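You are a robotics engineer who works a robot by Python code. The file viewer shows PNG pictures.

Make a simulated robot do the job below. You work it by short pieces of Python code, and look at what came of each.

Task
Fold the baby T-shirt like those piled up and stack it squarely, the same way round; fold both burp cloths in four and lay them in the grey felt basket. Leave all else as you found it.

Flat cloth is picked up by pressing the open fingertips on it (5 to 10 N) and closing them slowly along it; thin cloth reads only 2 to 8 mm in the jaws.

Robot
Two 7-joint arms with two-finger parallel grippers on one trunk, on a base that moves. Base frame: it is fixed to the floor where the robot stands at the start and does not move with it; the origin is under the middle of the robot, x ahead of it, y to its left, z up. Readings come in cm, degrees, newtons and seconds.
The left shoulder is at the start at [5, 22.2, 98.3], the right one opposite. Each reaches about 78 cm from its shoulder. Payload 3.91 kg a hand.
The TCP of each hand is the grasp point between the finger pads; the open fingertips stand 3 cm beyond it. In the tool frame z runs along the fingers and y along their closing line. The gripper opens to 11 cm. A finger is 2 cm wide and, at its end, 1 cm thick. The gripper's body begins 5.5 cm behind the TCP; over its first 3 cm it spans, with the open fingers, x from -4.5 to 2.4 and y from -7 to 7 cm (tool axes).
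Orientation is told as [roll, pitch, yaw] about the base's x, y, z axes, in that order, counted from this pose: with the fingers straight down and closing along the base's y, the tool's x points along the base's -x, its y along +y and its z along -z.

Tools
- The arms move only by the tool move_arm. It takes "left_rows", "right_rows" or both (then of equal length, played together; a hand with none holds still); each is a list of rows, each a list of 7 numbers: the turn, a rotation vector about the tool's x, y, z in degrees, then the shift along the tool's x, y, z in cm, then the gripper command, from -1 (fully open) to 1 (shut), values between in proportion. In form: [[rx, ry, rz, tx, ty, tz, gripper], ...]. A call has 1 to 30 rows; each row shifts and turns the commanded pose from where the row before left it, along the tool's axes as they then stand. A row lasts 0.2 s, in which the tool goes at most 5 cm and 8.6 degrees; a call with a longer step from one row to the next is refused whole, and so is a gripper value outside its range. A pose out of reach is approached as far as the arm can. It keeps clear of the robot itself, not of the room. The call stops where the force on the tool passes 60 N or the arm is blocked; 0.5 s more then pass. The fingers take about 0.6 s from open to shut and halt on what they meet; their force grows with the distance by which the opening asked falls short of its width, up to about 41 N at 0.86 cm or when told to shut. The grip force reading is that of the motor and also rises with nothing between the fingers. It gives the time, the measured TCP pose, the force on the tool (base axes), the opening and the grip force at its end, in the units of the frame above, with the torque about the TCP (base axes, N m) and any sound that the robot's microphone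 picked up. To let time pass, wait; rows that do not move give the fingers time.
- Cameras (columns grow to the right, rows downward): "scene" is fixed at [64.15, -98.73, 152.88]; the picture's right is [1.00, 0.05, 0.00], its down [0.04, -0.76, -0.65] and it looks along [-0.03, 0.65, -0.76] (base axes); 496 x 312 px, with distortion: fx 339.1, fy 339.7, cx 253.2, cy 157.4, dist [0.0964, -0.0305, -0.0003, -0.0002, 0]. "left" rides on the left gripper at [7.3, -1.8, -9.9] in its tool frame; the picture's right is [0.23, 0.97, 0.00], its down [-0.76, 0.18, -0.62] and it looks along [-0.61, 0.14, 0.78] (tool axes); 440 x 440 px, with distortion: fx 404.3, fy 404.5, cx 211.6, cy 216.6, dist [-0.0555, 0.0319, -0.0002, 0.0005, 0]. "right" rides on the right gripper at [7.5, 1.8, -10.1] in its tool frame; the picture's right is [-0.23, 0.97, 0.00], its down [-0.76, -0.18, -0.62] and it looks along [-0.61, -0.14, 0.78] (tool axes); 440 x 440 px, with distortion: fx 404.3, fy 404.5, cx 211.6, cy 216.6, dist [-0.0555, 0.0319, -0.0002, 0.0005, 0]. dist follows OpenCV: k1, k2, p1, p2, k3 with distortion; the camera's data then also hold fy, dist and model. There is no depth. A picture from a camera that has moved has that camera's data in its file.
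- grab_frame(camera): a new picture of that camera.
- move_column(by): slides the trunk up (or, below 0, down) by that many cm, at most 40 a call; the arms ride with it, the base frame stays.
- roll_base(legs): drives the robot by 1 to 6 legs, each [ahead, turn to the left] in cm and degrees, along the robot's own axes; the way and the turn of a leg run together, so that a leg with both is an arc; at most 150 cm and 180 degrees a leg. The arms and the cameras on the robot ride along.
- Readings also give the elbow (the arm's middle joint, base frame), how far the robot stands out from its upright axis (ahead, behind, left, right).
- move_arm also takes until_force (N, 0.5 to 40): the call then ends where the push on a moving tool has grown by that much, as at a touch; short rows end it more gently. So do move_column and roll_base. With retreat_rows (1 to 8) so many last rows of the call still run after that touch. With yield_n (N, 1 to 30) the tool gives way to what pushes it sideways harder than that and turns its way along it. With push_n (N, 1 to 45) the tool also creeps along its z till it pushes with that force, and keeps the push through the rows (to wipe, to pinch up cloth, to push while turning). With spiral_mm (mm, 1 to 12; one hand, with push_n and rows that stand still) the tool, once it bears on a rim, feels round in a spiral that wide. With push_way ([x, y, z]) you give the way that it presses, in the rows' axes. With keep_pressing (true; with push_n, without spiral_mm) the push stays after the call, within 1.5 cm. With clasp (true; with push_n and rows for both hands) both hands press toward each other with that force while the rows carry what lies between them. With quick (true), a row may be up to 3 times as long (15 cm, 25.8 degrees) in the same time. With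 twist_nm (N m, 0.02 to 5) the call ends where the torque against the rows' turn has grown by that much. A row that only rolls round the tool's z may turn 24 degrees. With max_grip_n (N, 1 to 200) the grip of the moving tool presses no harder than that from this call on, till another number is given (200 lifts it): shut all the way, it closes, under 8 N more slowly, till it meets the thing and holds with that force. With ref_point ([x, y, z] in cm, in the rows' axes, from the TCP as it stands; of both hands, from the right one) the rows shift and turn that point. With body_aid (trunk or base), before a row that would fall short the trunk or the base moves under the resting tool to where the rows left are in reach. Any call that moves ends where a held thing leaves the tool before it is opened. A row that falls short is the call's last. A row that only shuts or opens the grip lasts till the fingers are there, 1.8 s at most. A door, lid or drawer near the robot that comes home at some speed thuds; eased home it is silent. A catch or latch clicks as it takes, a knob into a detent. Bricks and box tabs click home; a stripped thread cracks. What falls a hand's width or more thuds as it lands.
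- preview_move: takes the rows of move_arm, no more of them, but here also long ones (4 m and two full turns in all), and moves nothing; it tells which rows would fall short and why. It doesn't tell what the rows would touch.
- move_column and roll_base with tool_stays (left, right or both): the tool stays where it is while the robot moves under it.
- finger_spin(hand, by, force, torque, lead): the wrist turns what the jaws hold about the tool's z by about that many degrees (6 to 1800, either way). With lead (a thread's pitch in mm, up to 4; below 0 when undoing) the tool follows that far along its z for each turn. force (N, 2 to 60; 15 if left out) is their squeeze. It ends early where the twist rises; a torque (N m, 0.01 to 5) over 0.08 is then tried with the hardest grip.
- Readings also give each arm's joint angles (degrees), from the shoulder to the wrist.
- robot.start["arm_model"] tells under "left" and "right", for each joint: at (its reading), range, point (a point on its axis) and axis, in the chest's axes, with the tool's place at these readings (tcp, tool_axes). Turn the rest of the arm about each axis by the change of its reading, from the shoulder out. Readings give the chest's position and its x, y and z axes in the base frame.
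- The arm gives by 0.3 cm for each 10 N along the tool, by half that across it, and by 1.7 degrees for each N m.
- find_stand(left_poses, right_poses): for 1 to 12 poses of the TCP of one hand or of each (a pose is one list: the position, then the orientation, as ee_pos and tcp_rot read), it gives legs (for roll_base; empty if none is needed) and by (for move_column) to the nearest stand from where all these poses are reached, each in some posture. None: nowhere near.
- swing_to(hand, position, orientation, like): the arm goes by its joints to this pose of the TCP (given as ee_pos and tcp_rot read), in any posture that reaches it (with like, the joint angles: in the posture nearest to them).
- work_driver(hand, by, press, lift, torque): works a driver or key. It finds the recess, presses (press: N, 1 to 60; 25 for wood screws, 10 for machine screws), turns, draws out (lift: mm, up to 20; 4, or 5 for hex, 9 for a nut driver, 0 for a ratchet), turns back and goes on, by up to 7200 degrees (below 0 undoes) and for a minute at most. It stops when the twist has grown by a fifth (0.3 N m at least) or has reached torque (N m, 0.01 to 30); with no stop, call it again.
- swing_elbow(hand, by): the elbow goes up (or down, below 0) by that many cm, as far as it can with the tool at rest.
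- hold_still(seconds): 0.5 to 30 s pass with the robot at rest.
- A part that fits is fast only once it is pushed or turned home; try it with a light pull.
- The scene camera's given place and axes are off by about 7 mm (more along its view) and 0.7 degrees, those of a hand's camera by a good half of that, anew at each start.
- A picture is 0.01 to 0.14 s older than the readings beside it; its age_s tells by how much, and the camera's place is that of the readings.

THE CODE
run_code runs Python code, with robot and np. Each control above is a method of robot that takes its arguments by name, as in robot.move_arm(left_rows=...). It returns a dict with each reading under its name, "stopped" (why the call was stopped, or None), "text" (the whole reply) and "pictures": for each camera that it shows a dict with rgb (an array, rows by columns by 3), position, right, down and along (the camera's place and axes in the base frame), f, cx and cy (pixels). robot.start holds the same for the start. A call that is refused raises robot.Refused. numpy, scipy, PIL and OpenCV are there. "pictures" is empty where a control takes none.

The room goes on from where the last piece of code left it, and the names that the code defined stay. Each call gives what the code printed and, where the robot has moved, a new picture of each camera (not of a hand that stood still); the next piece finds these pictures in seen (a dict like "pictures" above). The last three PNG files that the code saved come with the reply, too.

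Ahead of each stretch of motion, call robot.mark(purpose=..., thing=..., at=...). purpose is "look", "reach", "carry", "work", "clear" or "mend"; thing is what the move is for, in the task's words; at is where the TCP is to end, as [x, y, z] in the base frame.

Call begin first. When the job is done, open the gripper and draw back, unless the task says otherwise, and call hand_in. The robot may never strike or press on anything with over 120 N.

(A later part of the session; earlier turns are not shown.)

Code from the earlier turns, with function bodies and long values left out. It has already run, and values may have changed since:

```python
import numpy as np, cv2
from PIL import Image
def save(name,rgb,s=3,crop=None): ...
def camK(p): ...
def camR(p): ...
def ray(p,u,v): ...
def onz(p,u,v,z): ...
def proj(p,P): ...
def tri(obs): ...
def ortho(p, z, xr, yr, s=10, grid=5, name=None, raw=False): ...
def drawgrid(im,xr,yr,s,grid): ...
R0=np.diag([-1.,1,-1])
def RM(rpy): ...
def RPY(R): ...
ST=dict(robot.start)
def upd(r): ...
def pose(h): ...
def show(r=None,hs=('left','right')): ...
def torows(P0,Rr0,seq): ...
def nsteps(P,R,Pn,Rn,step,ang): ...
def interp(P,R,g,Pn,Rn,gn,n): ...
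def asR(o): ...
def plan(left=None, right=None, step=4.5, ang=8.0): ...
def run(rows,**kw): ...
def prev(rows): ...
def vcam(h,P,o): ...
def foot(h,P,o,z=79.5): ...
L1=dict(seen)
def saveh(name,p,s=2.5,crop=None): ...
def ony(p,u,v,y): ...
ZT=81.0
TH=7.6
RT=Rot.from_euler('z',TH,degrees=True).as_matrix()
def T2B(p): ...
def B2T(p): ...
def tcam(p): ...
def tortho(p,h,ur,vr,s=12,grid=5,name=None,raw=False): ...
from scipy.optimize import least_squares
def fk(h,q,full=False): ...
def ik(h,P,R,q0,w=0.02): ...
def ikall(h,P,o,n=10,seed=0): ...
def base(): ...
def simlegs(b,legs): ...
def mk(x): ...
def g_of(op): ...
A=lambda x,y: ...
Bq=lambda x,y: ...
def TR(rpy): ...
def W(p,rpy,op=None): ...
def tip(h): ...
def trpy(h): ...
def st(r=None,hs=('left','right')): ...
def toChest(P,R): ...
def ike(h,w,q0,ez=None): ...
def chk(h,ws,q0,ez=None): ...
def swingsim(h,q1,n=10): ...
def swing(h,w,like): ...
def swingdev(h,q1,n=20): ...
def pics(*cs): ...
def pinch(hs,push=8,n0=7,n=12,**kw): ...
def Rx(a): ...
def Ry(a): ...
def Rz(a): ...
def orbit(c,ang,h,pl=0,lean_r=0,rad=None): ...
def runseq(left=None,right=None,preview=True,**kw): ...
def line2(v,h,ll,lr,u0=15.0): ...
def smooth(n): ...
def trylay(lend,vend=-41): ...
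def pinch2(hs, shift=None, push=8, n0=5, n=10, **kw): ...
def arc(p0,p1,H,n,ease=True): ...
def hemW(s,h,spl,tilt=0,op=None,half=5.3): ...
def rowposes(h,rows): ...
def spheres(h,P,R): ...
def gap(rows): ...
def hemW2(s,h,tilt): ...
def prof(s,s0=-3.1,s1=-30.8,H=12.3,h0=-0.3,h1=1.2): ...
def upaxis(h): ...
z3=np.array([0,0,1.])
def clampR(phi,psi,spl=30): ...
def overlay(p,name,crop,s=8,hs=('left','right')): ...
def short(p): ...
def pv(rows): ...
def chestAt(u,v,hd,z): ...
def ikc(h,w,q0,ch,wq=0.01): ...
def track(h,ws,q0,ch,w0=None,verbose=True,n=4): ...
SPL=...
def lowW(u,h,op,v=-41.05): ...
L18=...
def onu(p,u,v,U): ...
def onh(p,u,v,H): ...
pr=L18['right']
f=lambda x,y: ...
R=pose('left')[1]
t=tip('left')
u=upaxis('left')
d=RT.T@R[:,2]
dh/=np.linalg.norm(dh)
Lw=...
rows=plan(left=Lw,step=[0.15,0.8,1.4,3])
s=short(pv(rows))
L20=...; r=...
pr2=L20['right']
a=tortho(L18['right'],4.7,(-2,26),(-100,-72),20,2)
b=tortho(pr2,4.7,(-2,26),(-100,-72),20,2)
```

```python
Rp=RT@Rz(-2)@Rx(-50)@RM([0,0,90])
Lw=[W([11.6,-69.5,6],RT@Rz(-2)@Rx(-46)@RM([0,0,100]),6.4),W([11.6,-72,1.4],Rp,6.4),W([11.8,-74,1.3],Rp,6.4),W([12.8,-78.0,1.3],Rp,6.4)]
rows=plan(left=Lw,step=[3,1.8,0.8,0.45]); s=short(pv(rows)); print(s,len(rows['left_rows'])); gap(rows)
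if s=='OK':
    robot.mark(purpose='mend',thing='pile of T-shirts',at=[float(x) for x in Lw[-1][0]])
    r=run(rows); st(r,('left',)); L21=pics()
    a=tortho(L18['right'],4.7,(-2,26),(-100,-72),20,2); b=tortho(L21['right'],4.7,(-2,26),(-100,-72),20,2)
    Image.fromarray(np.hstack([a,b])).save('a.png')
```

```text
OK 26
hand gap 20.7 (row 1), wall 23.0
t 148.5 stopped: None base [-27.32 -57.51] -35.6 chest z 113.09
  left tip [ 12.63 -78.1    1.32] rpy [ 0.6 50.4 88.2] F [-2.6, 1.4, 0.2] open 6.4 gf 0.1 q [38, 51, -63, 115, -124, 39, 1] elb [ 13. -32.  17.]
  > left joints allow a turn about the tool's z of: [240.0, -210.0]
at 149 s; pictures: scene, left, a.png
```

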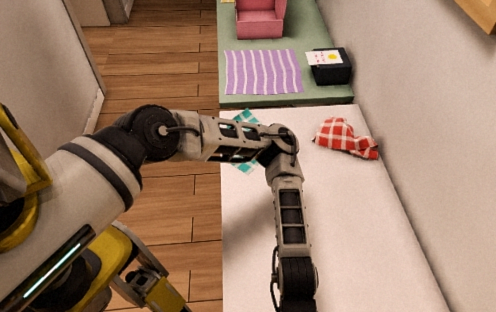

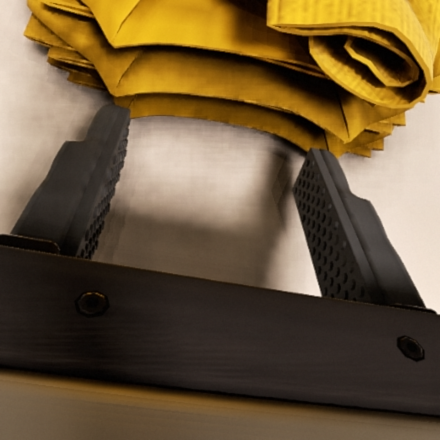

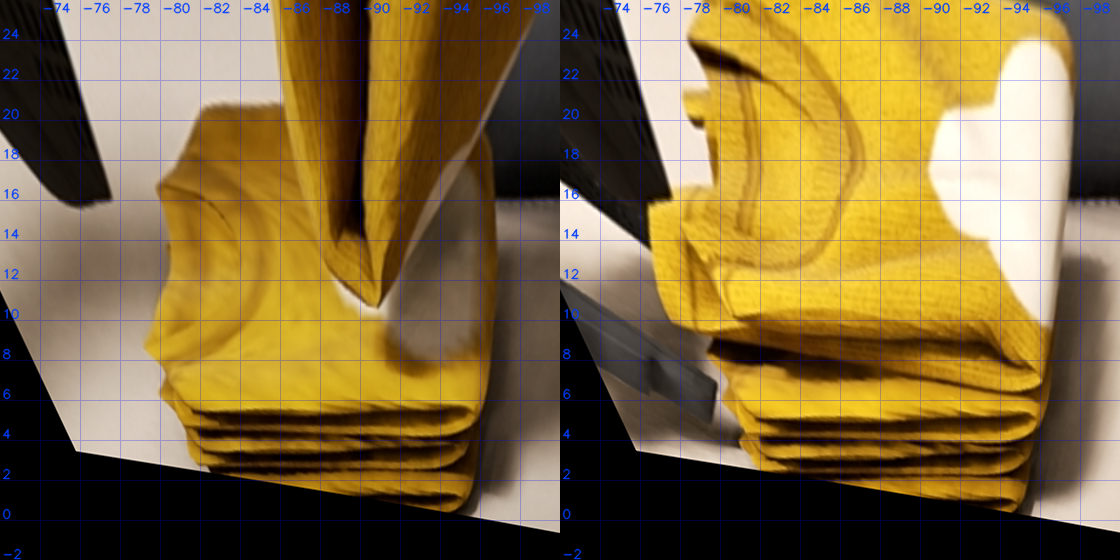

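```python
robot.mark(purpose='clear',thing='pile of T-shirts',at=[float(x) for x in T2B([12,-78,24])])
Lw=[W([12.4,-74,3],Rp,6.4),W([12.4,-73,11],Rp,9),W([12.5,-79,23],Rp,11)]
rows=plan(left=Lw,step=[2,3,3.5]); s=short(pv(rows)); print(s); gap(rows)
if s=='OK':
    r=run(rows); st(r,('left',)); L22=pics()
    tortho(L22['left'],6.5,(0,26),(-102,-72),32,2,'a.png'); saveh('b.png',L22['right'],3.5,(30,230,330,440))
```

```text
OK
hand gap 19.0 (row 10), wall 23.8
t 151.1 stopped: None base [-27.32 -57.51] -35.6 chest z 113.2
  left tip [ 12.49 -79.05  23.01] rpy [-0.2 49.9 87.9] F [-0.9, -0.3, -0.1] open 11.0 gf 0.0 q [66, 48, -51, 124, -103, 67, 13] elb [ 18. -37.  25.]
  > left joints allow a turn about the tool's z of: [180.0, -180.0]
at 151 s; pictures: scene, left, a.png, b.png
```

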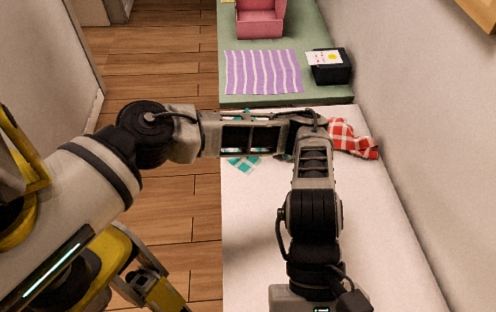

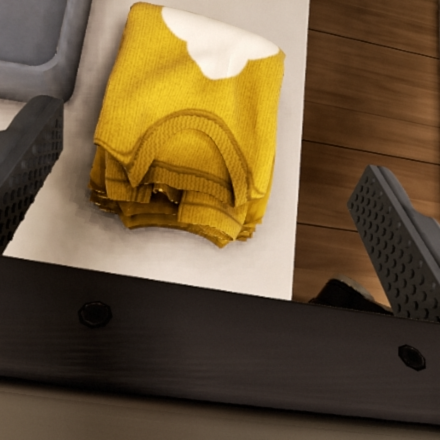

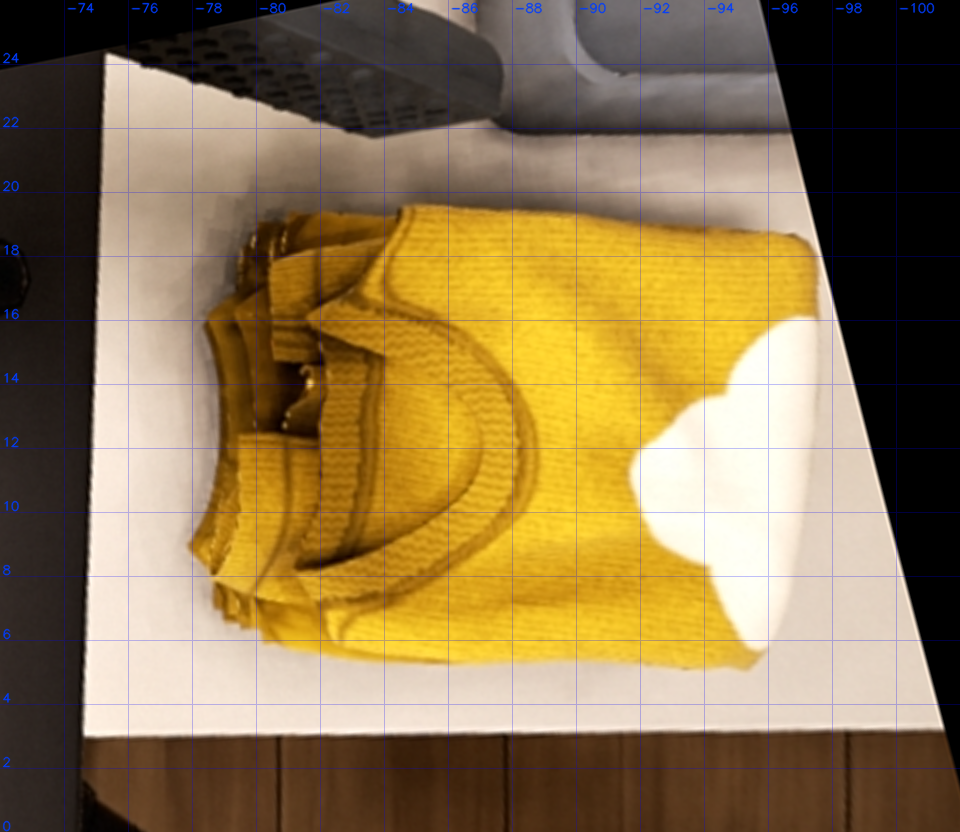

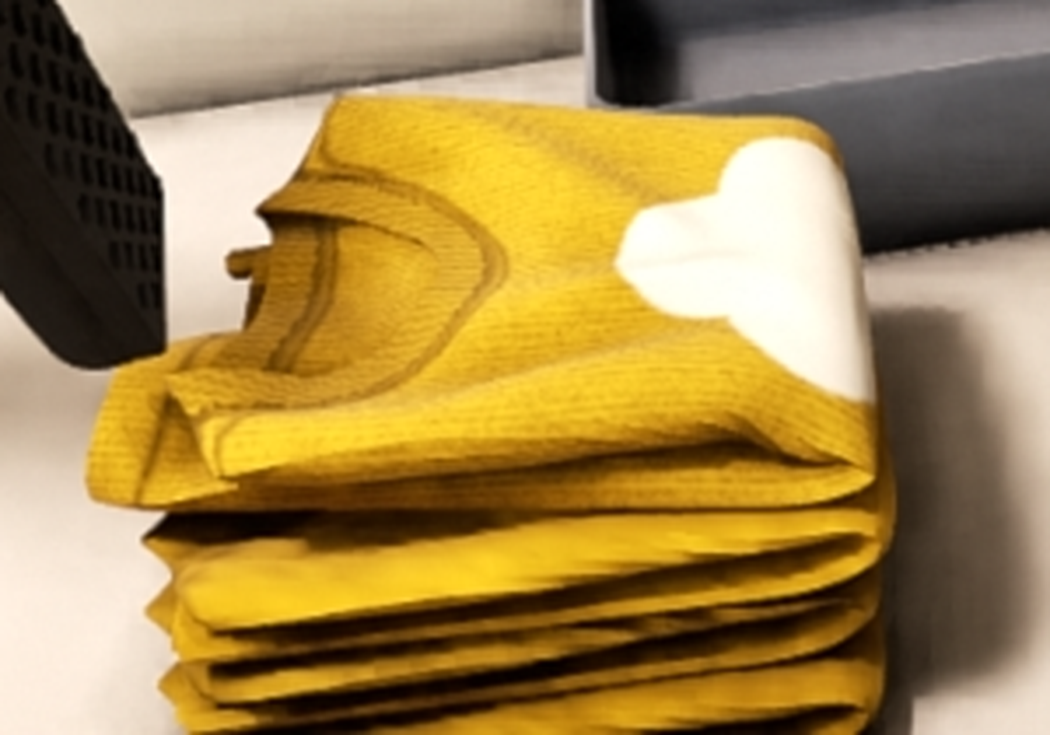

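```python
pl,pr=L22['left'],L22['right']; g=lambda x,y:(439-(30+x/3.5-.5),439-(230+y/3.5-.5))
def pix(p,u,v,H): 
    return proj(tcam(p),[u,v,H])[0]
for nm,(oy,ox),b_ in[('far shoulder',(19.5,-84.5),(338,97)),('far collar',(16.1,-81.7),(258,212)),('neck',(11.8,-88.8),(507,265)),('cloud top',(11.3,-91.7),(617,262)),('near shoulder',(5.9,-82.7),(222,475)),('near fold',(5.2,-95.5),(872,470)),('far fold',(18.5,-97),(815,122)),('cloud notch',(13.6,-94.7),(720,192))]:
    X,e=tri([(pl,*pix(pl,oy,ox,6.5)),(pr,*g(*b_))]); print(nm,B2T(X),e)
# basket rim
pr=L20['right']
for nm,a_,b_ in[('near left',(500,652),(170+385/4,905/4)),('near right',(985,592),None),('far left',(497,523),(170+652/4,940/4)),('far right',(858,476),(170+478/4,1095/4))]:
    print(nm,[onh(pr,*f(*a_),H)[:2] for H in(5,6,7)], (B2T(tri([(pr,*f(*a_)),(L1['right'],*b_)])[0]) if b_ else ''))
print([onh(pr,*f(x,y),-0.9) for x,y in((580,772),(980,713))])
```

```text
far shoulder [ 18.87 -83.19  10.47] [0.09, 0.09]
far collar [ 15.99 -81.17   8.7 ] [0.04, 0.04]
neck [ 12.01 -88.06   8.3 ] [0.15, 0.15]
cloud top [ 11.52 -90.79   8.26] [0.12, 0.12]
near shoulder [  6.26 -82.38   7.7 ] [0.04, 0.04]
near fold [  5.17 -95.74   6.35] [0.12, 0.12]
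far fold [ 18.43 -96.46   7.66] [0.29, 0.29]
cloud notch [ 13.7  -93.49   8.53] [0.17, 0.17]
near left [array([ 27.64, -89.87]), array([ 25.47, -90.03]), array([ 23.31, -90.18])] [ 25.35 -90.13   6.36]
near right [array([  26.65, -114.18]), array([  24.53, -113.19]), array([  22.41, -112.19])] 
far left [array([ 48.82, -89.61]), array([ 45.66, -89.78]), array([ 42.49, -89.94])] [ 44.98 -89.87   6.37]
far right [array([  48.26, -114.99]), array([  45.12, -113.96]), array([  41.98, -112.93])] [  46.97 -114.67    5.77]
[array([ 25.09, -93.  ,  -0.9 ]), array([  25.15, -113.36,   -0.9 ])]
at 151 s; pictures: none, as the robot has not moved
```

```python
robot.mark(purpose='work',thing='folded baby T-shirt',at=[float(x) for x in T2B([12.7,-83,8.5])])
r=run(plan(left=[W([12.7,-85,11.5],Rp,8.6)],step=3.5))
r=run(plan(left=[W([12.7,-85,5.3],Rp,8.6)],step=0.4),until_force=9); st(r,('left',))
L23=pics('right'); saveh('a.png',L23['right'],3,(30,230,330,440))
r=run(plan(left=[W([12.7,-85,13],Rp,8.6)],step=2.5)); st(r,('left',))
L24=pics(); saveh('b.png',L24['right'],3,(30,230,330,440))
```

```text
t 156.0 stopped: stopped in row 16 (left hand): the force on the tool changed by as much as was asked; the commanded pose now lies on the row's line, as far along as the tool got base [-27.32 -57.52] -35.6 chest z 113.09
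  left tip [ 12.71 -85.02   6.67] rpy [-0.1 50.5 87.9] F [0.3, -1.2, 3.2] open 8.58 gf 0.7 q [50, 39, -63, 110, -124, 49, 7] elb [ 15. -39.  17.]
  > left joints allow a turn about the tool's z of: [260.0, -200.0]
  > stopped in row 16 (left hand): the force on the tool changed by as much as was asked; the commanded pose now lies on the row's line, as far along as the tool got
t 157.0 stopped: None base [-27.32 -57.52] -35.6 chest z 113.09
  left tip [ 12.67 -84.97  12.85] rpy [ 0.6 49.4 88.5] F [-0.1, -0.6, -0.6] open 8.58 gf 0.1 q [57, 39, -60, 113, -118, 58, 10] elb [ 17. -41.  20.]
  > left joints allow a turn about the tool's z of: [270.0, -200.0]
at 157 s; pictures: scene, left, a.png, b.png
```

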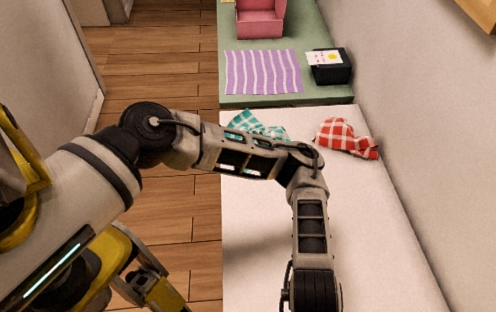

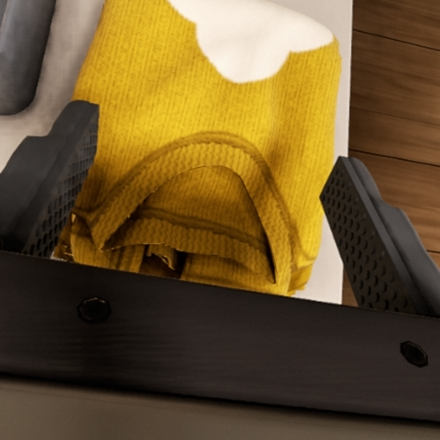

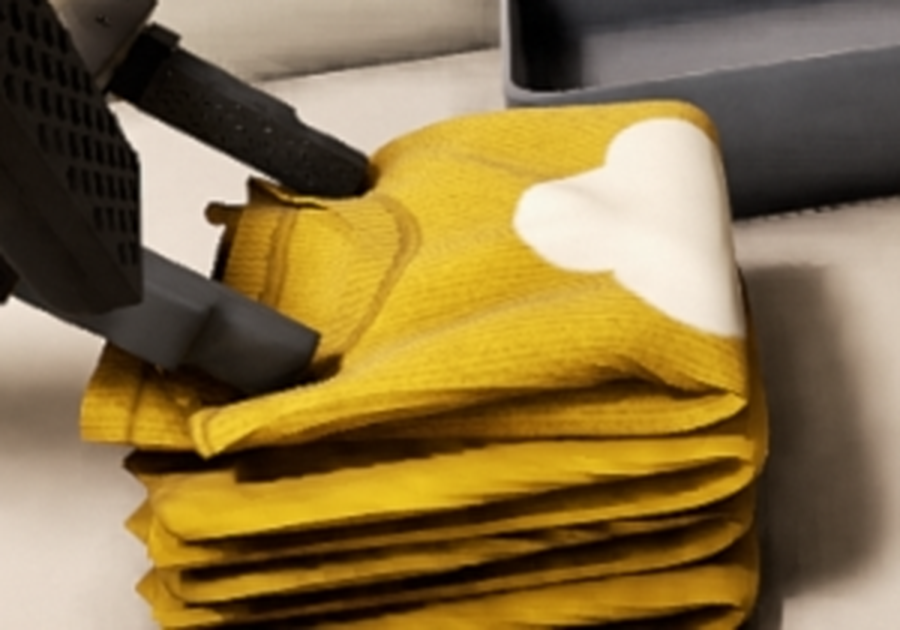

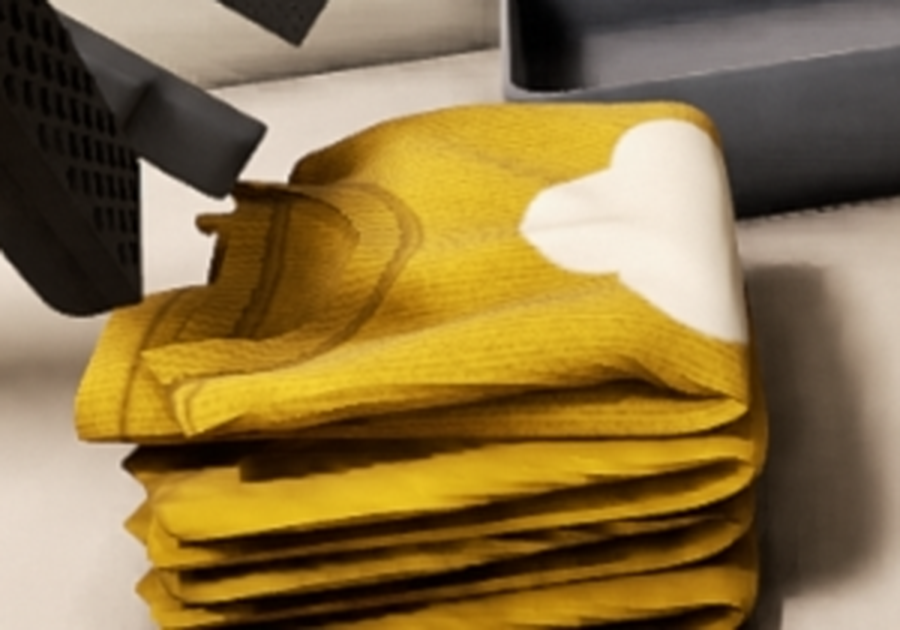

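```python
r=run(plan(left=[W([12.5,-90.5,11],Rp,8.6)],step=3))
r=run(plan(left=[W([12.5,-90.5,5.8],Rp,8.6)],step=0.4),until_force=9); st(r,('left',))
robot.mark(purpose='clear',thing='folded baby T-shirt',at=[float(x) for x in T2B([12.5,-78,26])])
r=run(plan(left=[W([12.5,-90.3,12],Rp,8.6),W([12.5,-80,23],Rp,11)],step=[2.6,4])); st(r,('left',))
L24=pics(); saveh('b.png',L24['right'],3,(30,230,330,440)); tortho(L24['left'],7,(0,26),(-102,-72),26,2,'a.png');
```

```text
t 161.4 stopped: stopped in row 14 (left hand): the force on the tool changed by as much as was asked; the commanded pose now lies on the row's line, as far along as the tool got base [-27.32 -57.51] -35.6 chest z 113.09
  left tip [ 12.59 -90.56   6.93] rpy [-0.5 50.9 87.7] F [0.4, 0.1, 3.0] open 8.58 gf 0.0 q [53, 28, -64, 100, -126, 50, 6] elb [ 15. -45.  16.]
  > left joints allow a turn about the tool's z of: [260.0, -200.0]
  > stopped in row 14 (left hand): the force on the tool changed by as much as was asked; the commanded pose now lies on the row's line, as far along as the tool got
t 163.1 stopped: None base [-27.32 -57.52] -35.6 chest z 113.09
  left tip [ 12.54 -80.09  22.91] rpy [ 0.7 49.2 88.9] F [-1.9, -0.2, -3.0] open 10.96 gf 0.0 q [65, 45, -50, 122, -105, 70, 13] elb [ 18. -38.  24.]
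  > left joints allow a turn about the tool's z of: [180.0, -180.0]
at 163 s; pictures: scene, left, b.png, a.png
```

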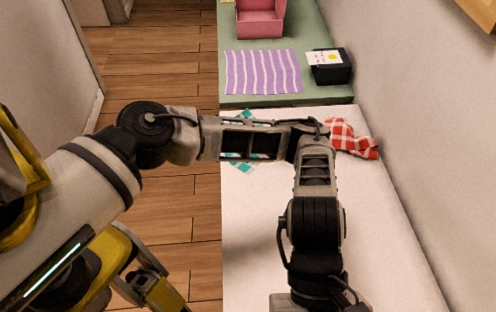

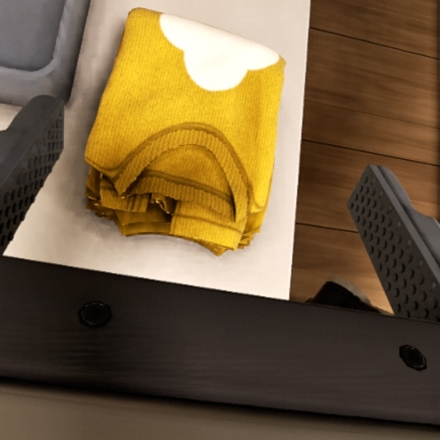

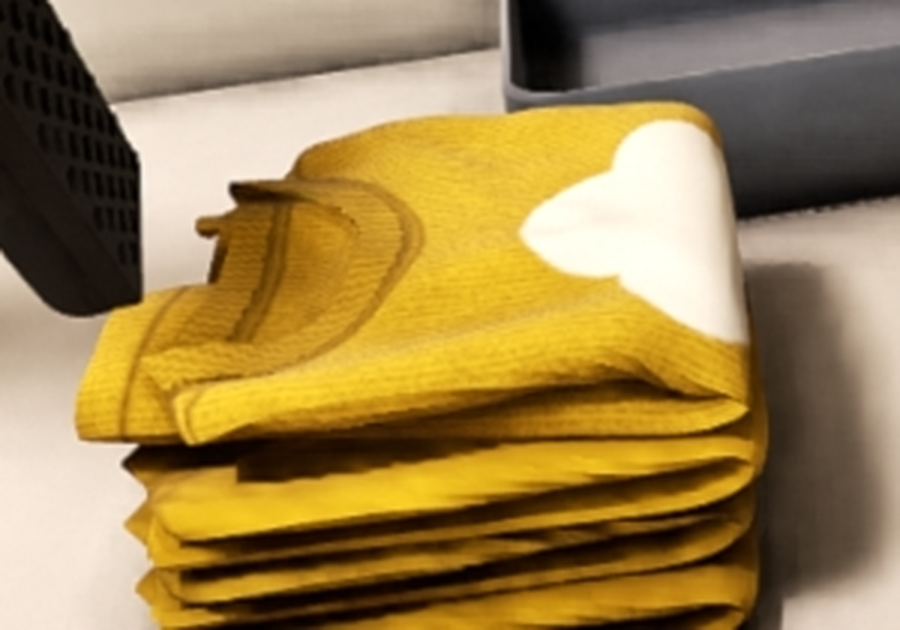

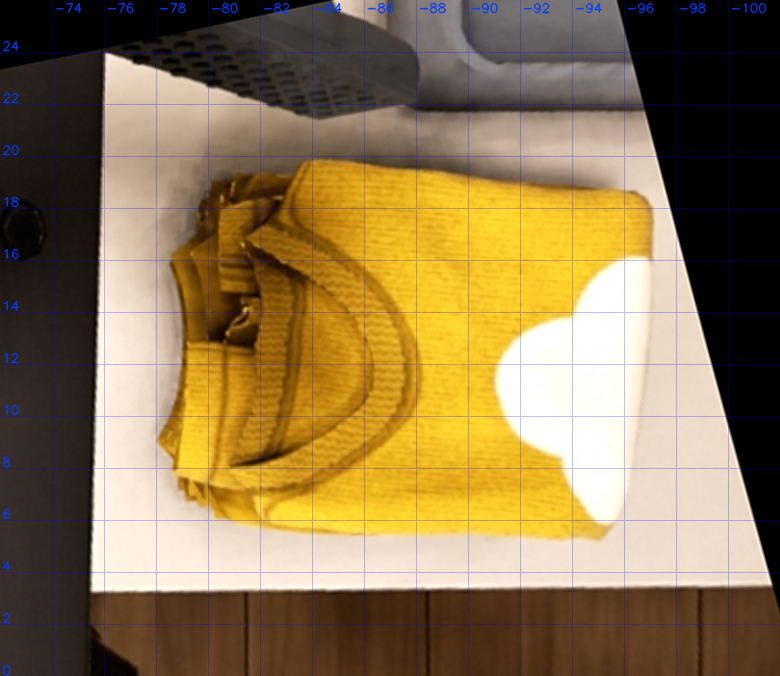

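```python
def CW(p,Rrel,op=None):
    # fingertip given as (ahead,left,h) in the robot's present frame
    b=base(); Rb=Rz(b[2]); P=np.array([b[0],b[1],ZT])+Rb@np.array(p,float); R=Rb@Rrel
    return (P-3*R[:,2],R,None if op is None else (1. if op<=0 else g_of(op)))
def tbase(): return np.array([*B2T([*base()[:2],0])[:2],base()[2]-TH])
def solve_legs(mk,x0,goal):
    b=tbase(); s=least_squares(lambda x:(simlegs(b,mk(x))[-1]-np.array(goal))*[1,1,1],x0)
    legs=[[float(round(a,1)),float(round(c,1))] for a,c in mk(s.x)]; print(legs,'\n',simlegs(b,legs)); return legs
Lw=[CW([41,22,28],Rx(-25)@RM([0,0,90]),11)]; Rw=[CW([34,-10,22],RM([0,0,-30]),7)]
rows=plan(left=Lw,right=Rw); s=short(pv(rows)); print(s); g,w=gap(rows)
legs=solve_legs(lambda x:[[x[0],-12],[x[1],x[2]]],[-25,25,47],[-23.5,-36,0])
if s=='OK' and g>2:
    robot.mark(purpose='reach',thing='teal burp cloth',at=[float(x) for x in T2B([17.5,-14,31])])
    r=run(rows); st(r); print(ST['stands out'])
```

```text
OK
hand gap 18.7 (row 1), wall 15.3
[[-69.6, -12.0], [62.7, 47.6]] 
 [[-79.27 -11.4  -47.6 ]
 [-23.54 -35.98   0.  ]]
t 165.6 stopped: None base [-27.32 -57.51] -35.6 chest z 113.05
  left tip [ 18.88 -63.57  28.01] rpy [-0.5 25.1 53.8] F [-1.9, 1.1, -0.9] open 10.96 gf 0.0 q [83, 56, -49, 101, -69, 106, -39] elb [ 18. -33.  31.]
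  right tip [ -5.5  -85.38  22.  ] rpy [  0.    0.2 -65.8] F [3.0, 0.6, -0.8] open 6.98 gf 0.0 q [133, 32, -114, 117, -56, 77, -76] elb [ -29. -101.   50.]
  > left joints allow a turn about the tool's z of: [130.0, -210.0]
  > right joints allow a turn about the tool's z of: [270.0, -100.0]
[48.0, 29.0, 53.0, 43.0]
at 166 s; pictures: scene, right, left
```

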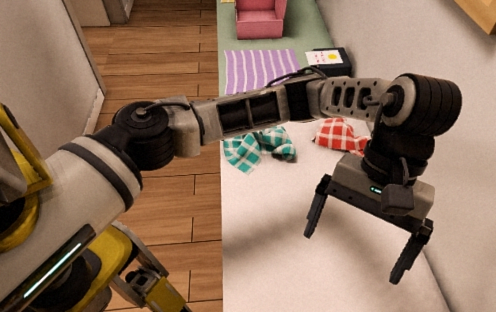

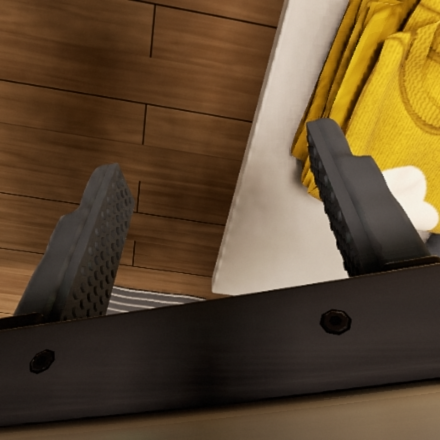

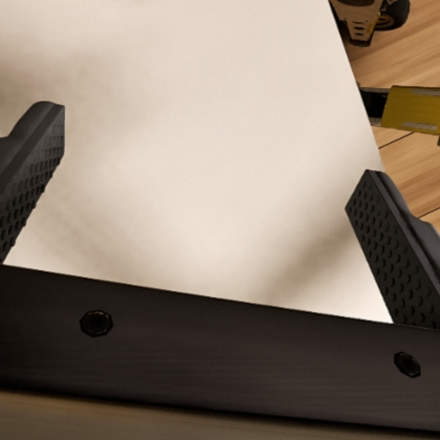

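```python
legs=solve_legs(lambda x:[[x[0],0],[0,80],[x[1],x[2]]],[-22,25,-44],[-23.5,-36,0])
r=upd(robot.roll_base(legs=legs)); st(r)
L25=pics(); tortho(L25['left'],0,(-2,47),(-34,6),22,2,'a.png'); tortho(L25['scene'],0,(-2,47),(-34,6),22,2,'b.png');
```

```text
[[-21.8, 0.0], [0.0, 80.0], [23.9, -44.4]] 
 [[-45.04 -44.82 -35.6 ]
 [-45.04 -44.82  44.4 ]
 [-23.46 -36.02   0.  ]]
t 173.1 stopped: None base [-24.01 -35.33] 0.9 chest z 113.06
  left tip [ 17.07 -12.99  27.97] rpy [-0.2 25.1 90.5] F [-0.2, -1.3, -3.0] open 10.96 gf 0.2 q [83, 56, -49, 101, -69, 106, -38] elb [-2. 11. 31.]
  right tip [ 10.52 -45.    21.98] rpy [ -0.1   0.  -29.1] F [-1.1, 0.9, 0.1] open 6.98 gf 0.1 q [133, 32, -113, 117, -56, 77, -76] elb [  1. -72.  49.]
at 173 s; pictures: scene, right, left, a.png, b.png
```

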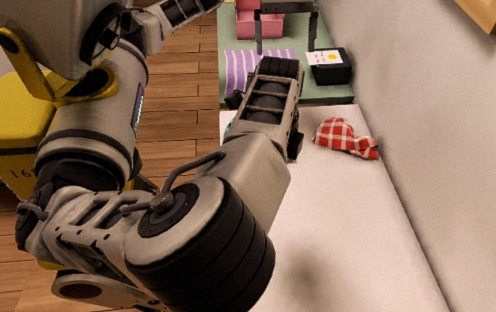

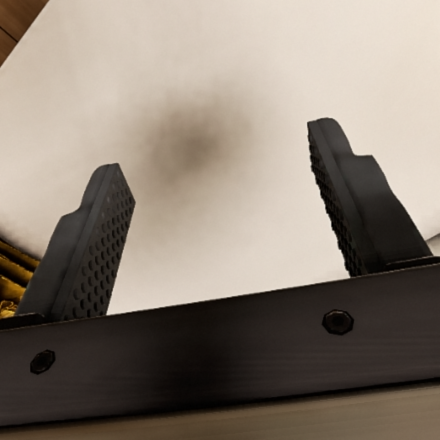

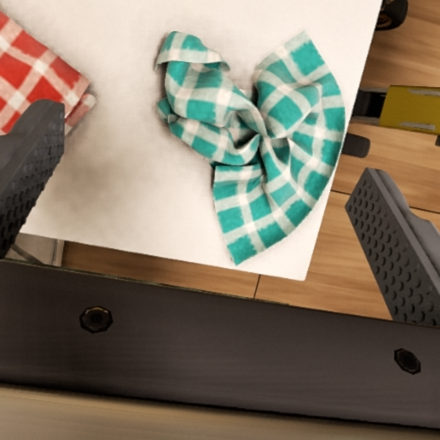

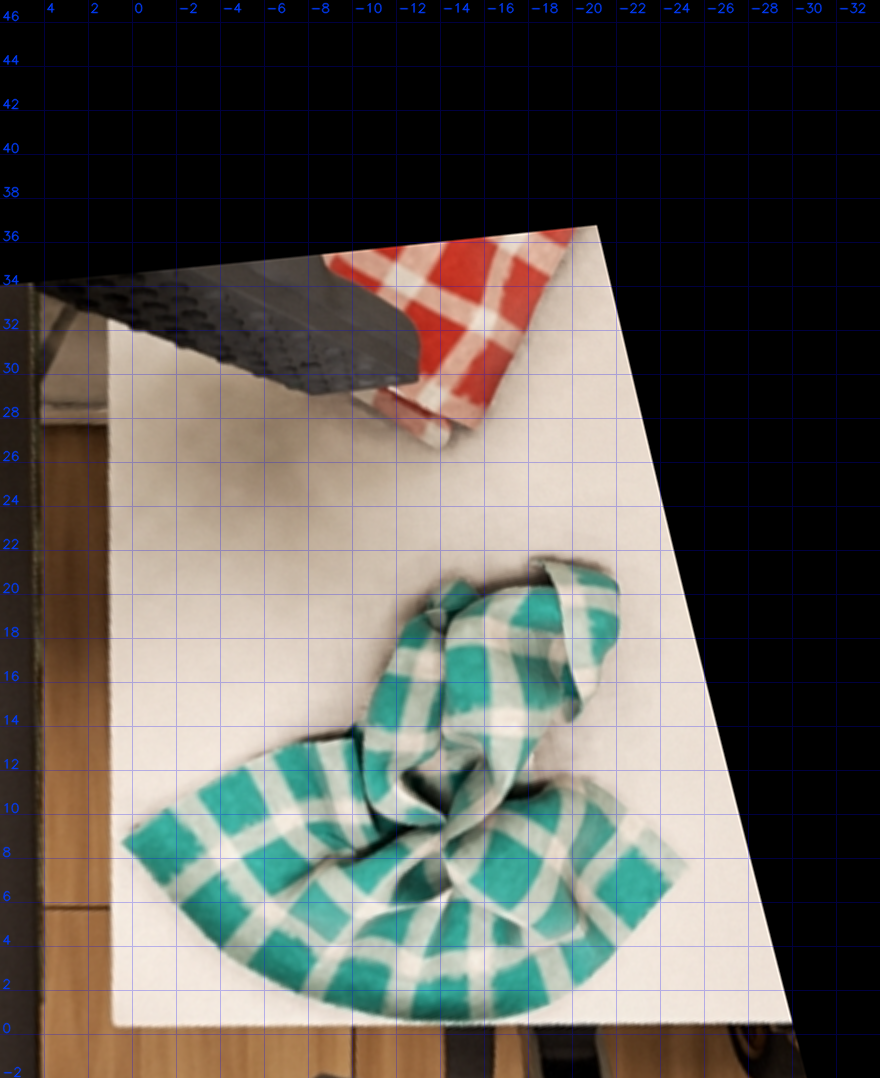

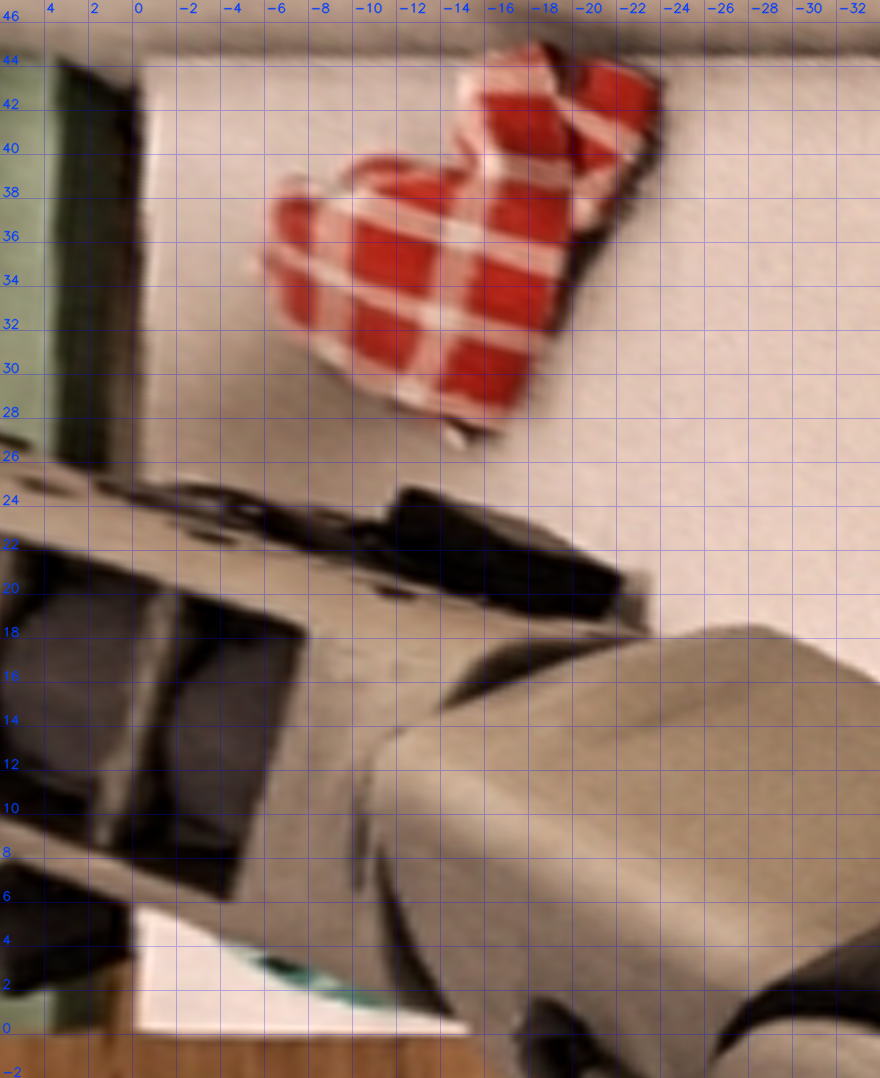

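```python
def Rt(yaw,lean=0,tilt=0):
    # yaw about vertical; lean: wrist away from the camera side; tilt: in the closing plane
    return RT@Rz(yaw)@Ry(lean)@Rx(tilt)@R0
robot.mark(purpose='reach',thing='teal burp cloth',at=[float(x) for x in T2B([8.8,-2.4,7])])
for ln in(0,8,14):
    Lw=[W([8.8,-2.4,4],Rt(44),3.2)]; Rw=[W([7.6,-22.5,4],Rt(-41,ln),3.2)]
    Rw2=Rw+[W([7.6,-22.5,-0.7],Rt(-41,ln))]
    rows=plan(left=Lw,right=Rw,step=4); s=short(pv(plan(right=Rw2,step=4))); print(ln,s); g,w=gap(rows)
    if s=='OK' and g>1.5 and short(pv(rows))=='OK':
        LN=ln; r=run(rows); st(r); L26=pics()
        a=tortho(L26['left'],0,(0,16),(-10,6),36,2); b=tortho(L26['right'],-0.6,(0,16),(-31,-15),36,2)
        Image.fromarray(np.hstack([a,b])).save('a.png'); break
```

```text
0 OK
hand gap 1.1 (row 8), wall 20.5
8 OK
hand gap 2.3 (row 8), wall 20.5
t 175.1 stopped: None base [-23.99 -35.33] 0.9 chest z 113.11
  left tip [ 8.78 -2.41  3.98] rpy [-0.  -0.2 43.8] F [-0.5, 1.0, 0.8] open 3.16 gf 0.1 q [56, 80, -67, 125, -101, 85, -93] elb [-13.  16.  29.]
  right tip [  7.56 -22.45   3.99] rpy [  0.   8. -41.] F [0.6, 1.6, 1.0] open 3.16 gf 0.1 q [107, -12, -118, 90, -63, 54, -50] elb [  9. -50.  40.]
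  > left joints allow a turn about the tool's z of: [80.0, -260.0]
  > right joints allow a turn about the tool's z of: [110.0, -120.0]
at 175 s; pictures: scene, right, left, a.png
```

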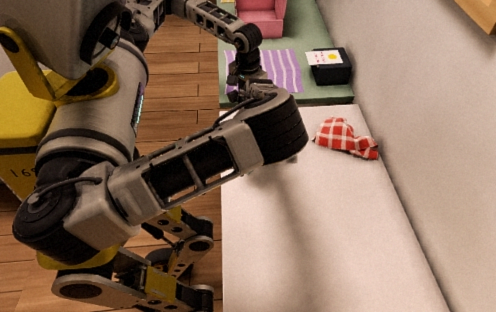

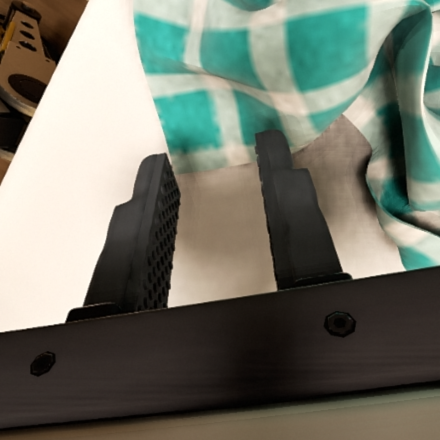

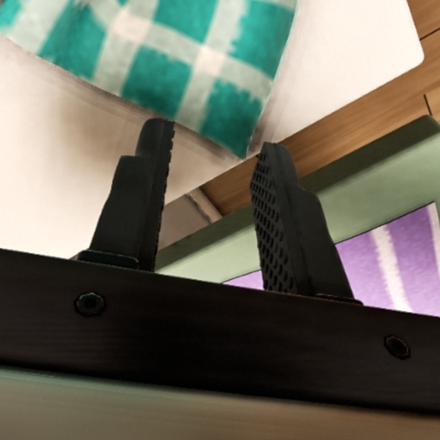

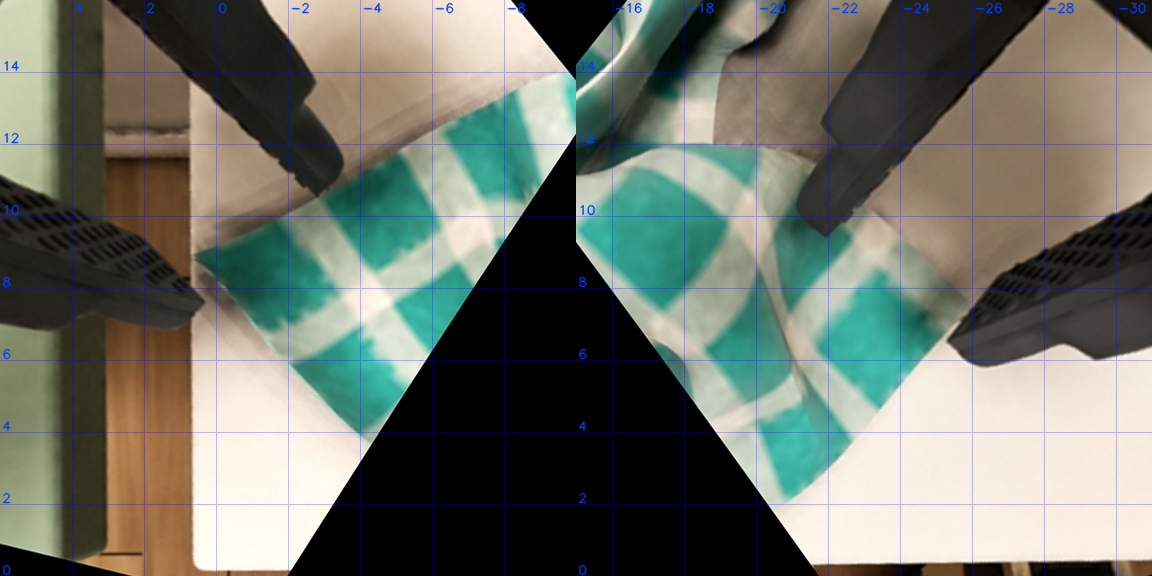

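```python
r=run(plan(left=[W([8.75,-2.35,1],Rt(44)),W([8.75,-2.35,-0.6],Rt(44))],right=[W([7.7,-22.9,1],Rt(-41,8)),W([7.7,-22.9,-0.5],Rt(-41,8))],step=[1.5,0.55]))
robot.mark(purpose='work',thing='teal burp cloth',at=[float(x) for x in pose('left')[0]])
r=pinch2(['left','right'],None); st(r)
```

```text
t 185.5 stopped: None base [-23.99 -35.33] 0.9 chest z 113.11
  left tip [ 8.83 -2.4  -0.84] rpy [-0.1  0.  44.1] F [-0.2, 1.1, 9.7] open 0.2 gf 41.0 q [50, 78, -70, 122, -107, 78, -93] elb [-13.  15.  28.]
  right tip [  7.68 -22.82  -0.69] rpy [  0.3   7.8 -41. ] F [1.4, 0.9, 7.8] open 0.86 gf 24.4 q [100, -12, -122, 88, -70, 52, -48] elb [ 10. -49.  36.]
  > left joints allow a turn about the tool's z of: [80.0, -260.0]
  > right joints allow a turn about the tool's z of: [130.0, -120.0]
at 186 s; pictures: scene, right, left
```

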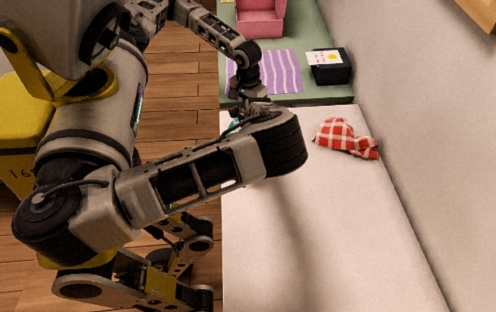

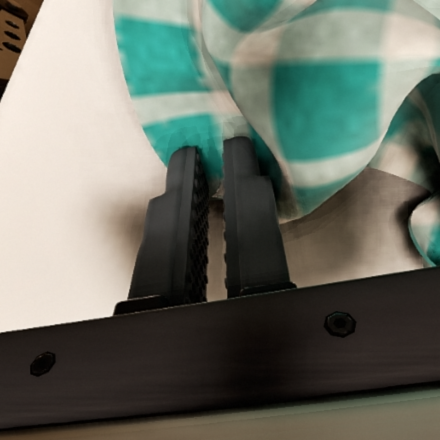

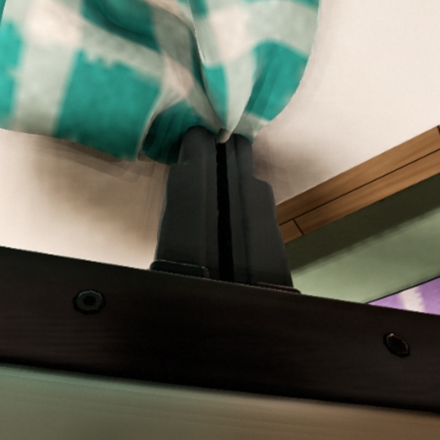

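```python
r=upd(robot.hold_still(seconds=0.6)); st(r,('right',)); p=pics('right')['right']; save('a.png',p['rgb'],4.5,(110,60,330,240))
```

```text
t 186.1 stopped: None base [-23.99 -35.33] 0.9 chest z 113.11
  right tip [  7.68 -22.82  -0.69] rpy [  0.3   7.9 -41. ] F [1.5, 0.5, 9.6] open 0.86 gf 24.2 q [100, -12, -122, 88, -70, 52, -48] elb [ 10. -49.  36.]
at 186 s; pictures: scene, a.png
```

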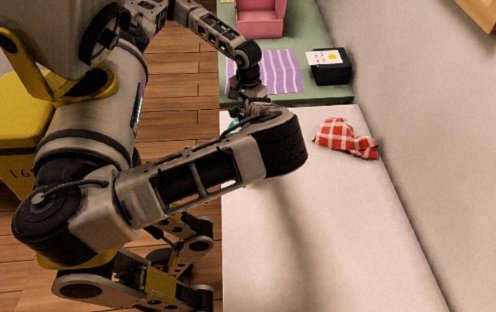

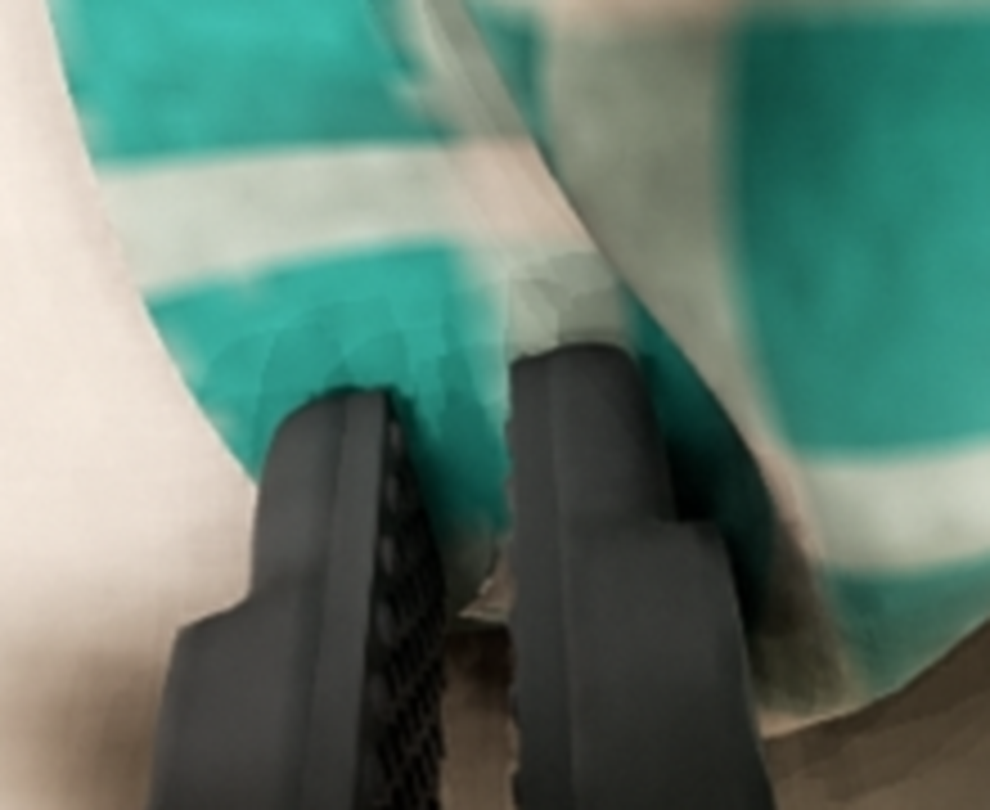

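```python
r=run(plan(left=[W([8.8,-2.4,1.4],Rt(44))],right=[W([7.7,-22.8,1.4],Rt(-41,8))],step=0.6)); r=upd(robot.hold_still(seconds=0.5)); st(r); p=pics('right')['right']; save('a.png',p['rgb'],4,(110,40,330,240))
```

```text
t 188.0 stopped: None base [-23.99 -35.33] 0.9 chest z 113.1
  left tip [ 8.73 -2.31  0.97] rpy [ 0.2  0.3 44.1] F [0.3, -0.4, -3.1] open 0.2 gf 41.0 q [52, 79, -68, 123, -104, 81, -93] elb [-13.  16.  28.]
  right tip [  7.73 -22.83   1.08] rpy [ -0.3   8.2 -41.1] F [0.0, 1.2, -0.2] open 0.16 gf 40.7 q [102, -11, -119, 89, -68, 54, -49] elb [ 10. -50.  37.]
at 188 s; pictures: scene, right, left, a.png
```

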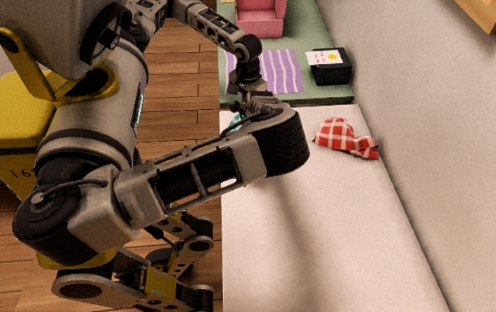

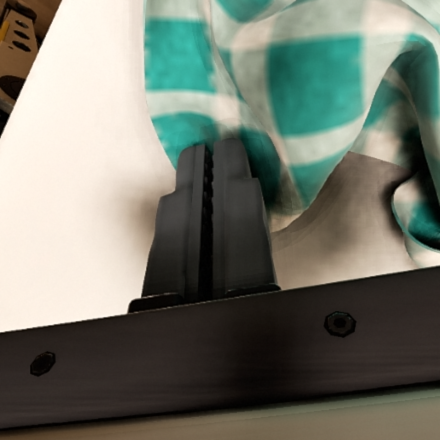

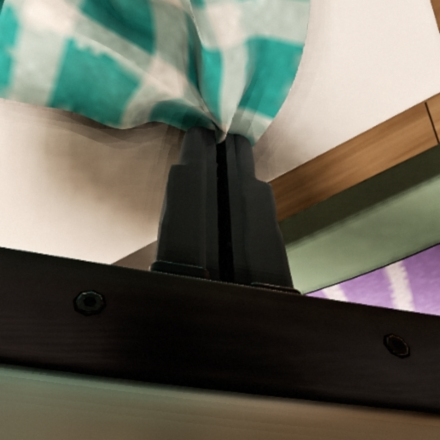

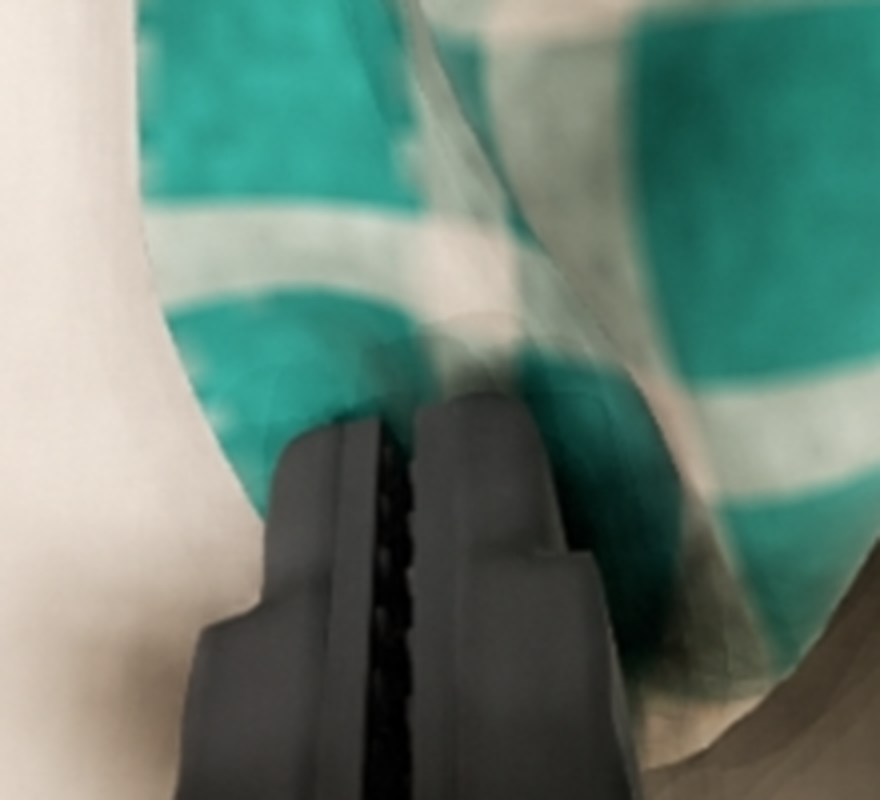

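```python
Lw=[W([9.5,-3,8],Rt(58)),W([12,-6,20],Rt(80)),W([14,-13,34],Rt(90,0,10))]
Rw=[W([8.7,-26,8],Rt(-56,5)),W([12,-32,20],Rt(-80,3)),W([14,-39.5,34],Rt(-90,0,-10))]
print([np.round(RT.T@w[1][:,2],2) for w in(Lw[-1],Rw[-1])])
rows=plan(left=Lw,right=Rw,step=2.4); s=short(pv(rows)); print(s); g,w=gap(rows)
if s=='OK' and g>1:
    robot.mark(purpose='work',thing='teal burp cloth',at=[float(x) for x in Lw[-1][0]])
    r=run(rows); st(r)
```

```text
[array([-0.17,  0.  , -0.98]), array([-0.17, -0.  , -0.98])]
OK
hand gap 2.7 (row 1), wall 20.9
t 191.9 stopped: None base [-23.99 -35.33] 0.9 chest z 113.08
  left tip [ 13.91 -12.92  34.03] rpy [ 9.6  0.  89.8] F [0.6, 0.9, -1.9] open 0.2 gf 41.1 q [127, 45, -96, 92, -54, 115, -38] elb [-1.  6. 45.]
  right tip [ 13.9  -39.5   34.03] rpy [ -9.8   0.3 -89.6] F [-0.6, -0.3, 0.2] open 0.16 gf 40.9 q [136, 16, -109, 82, -37, 98, -29] elb [  2. -64.  53.]
  > left joints allow a turn about the tool's z of: [130.0, -230.0]
  > right joints allow a turn about the tool's z of: [220.0, -160.0]
at 192 s; pictures: scene, right, left
```

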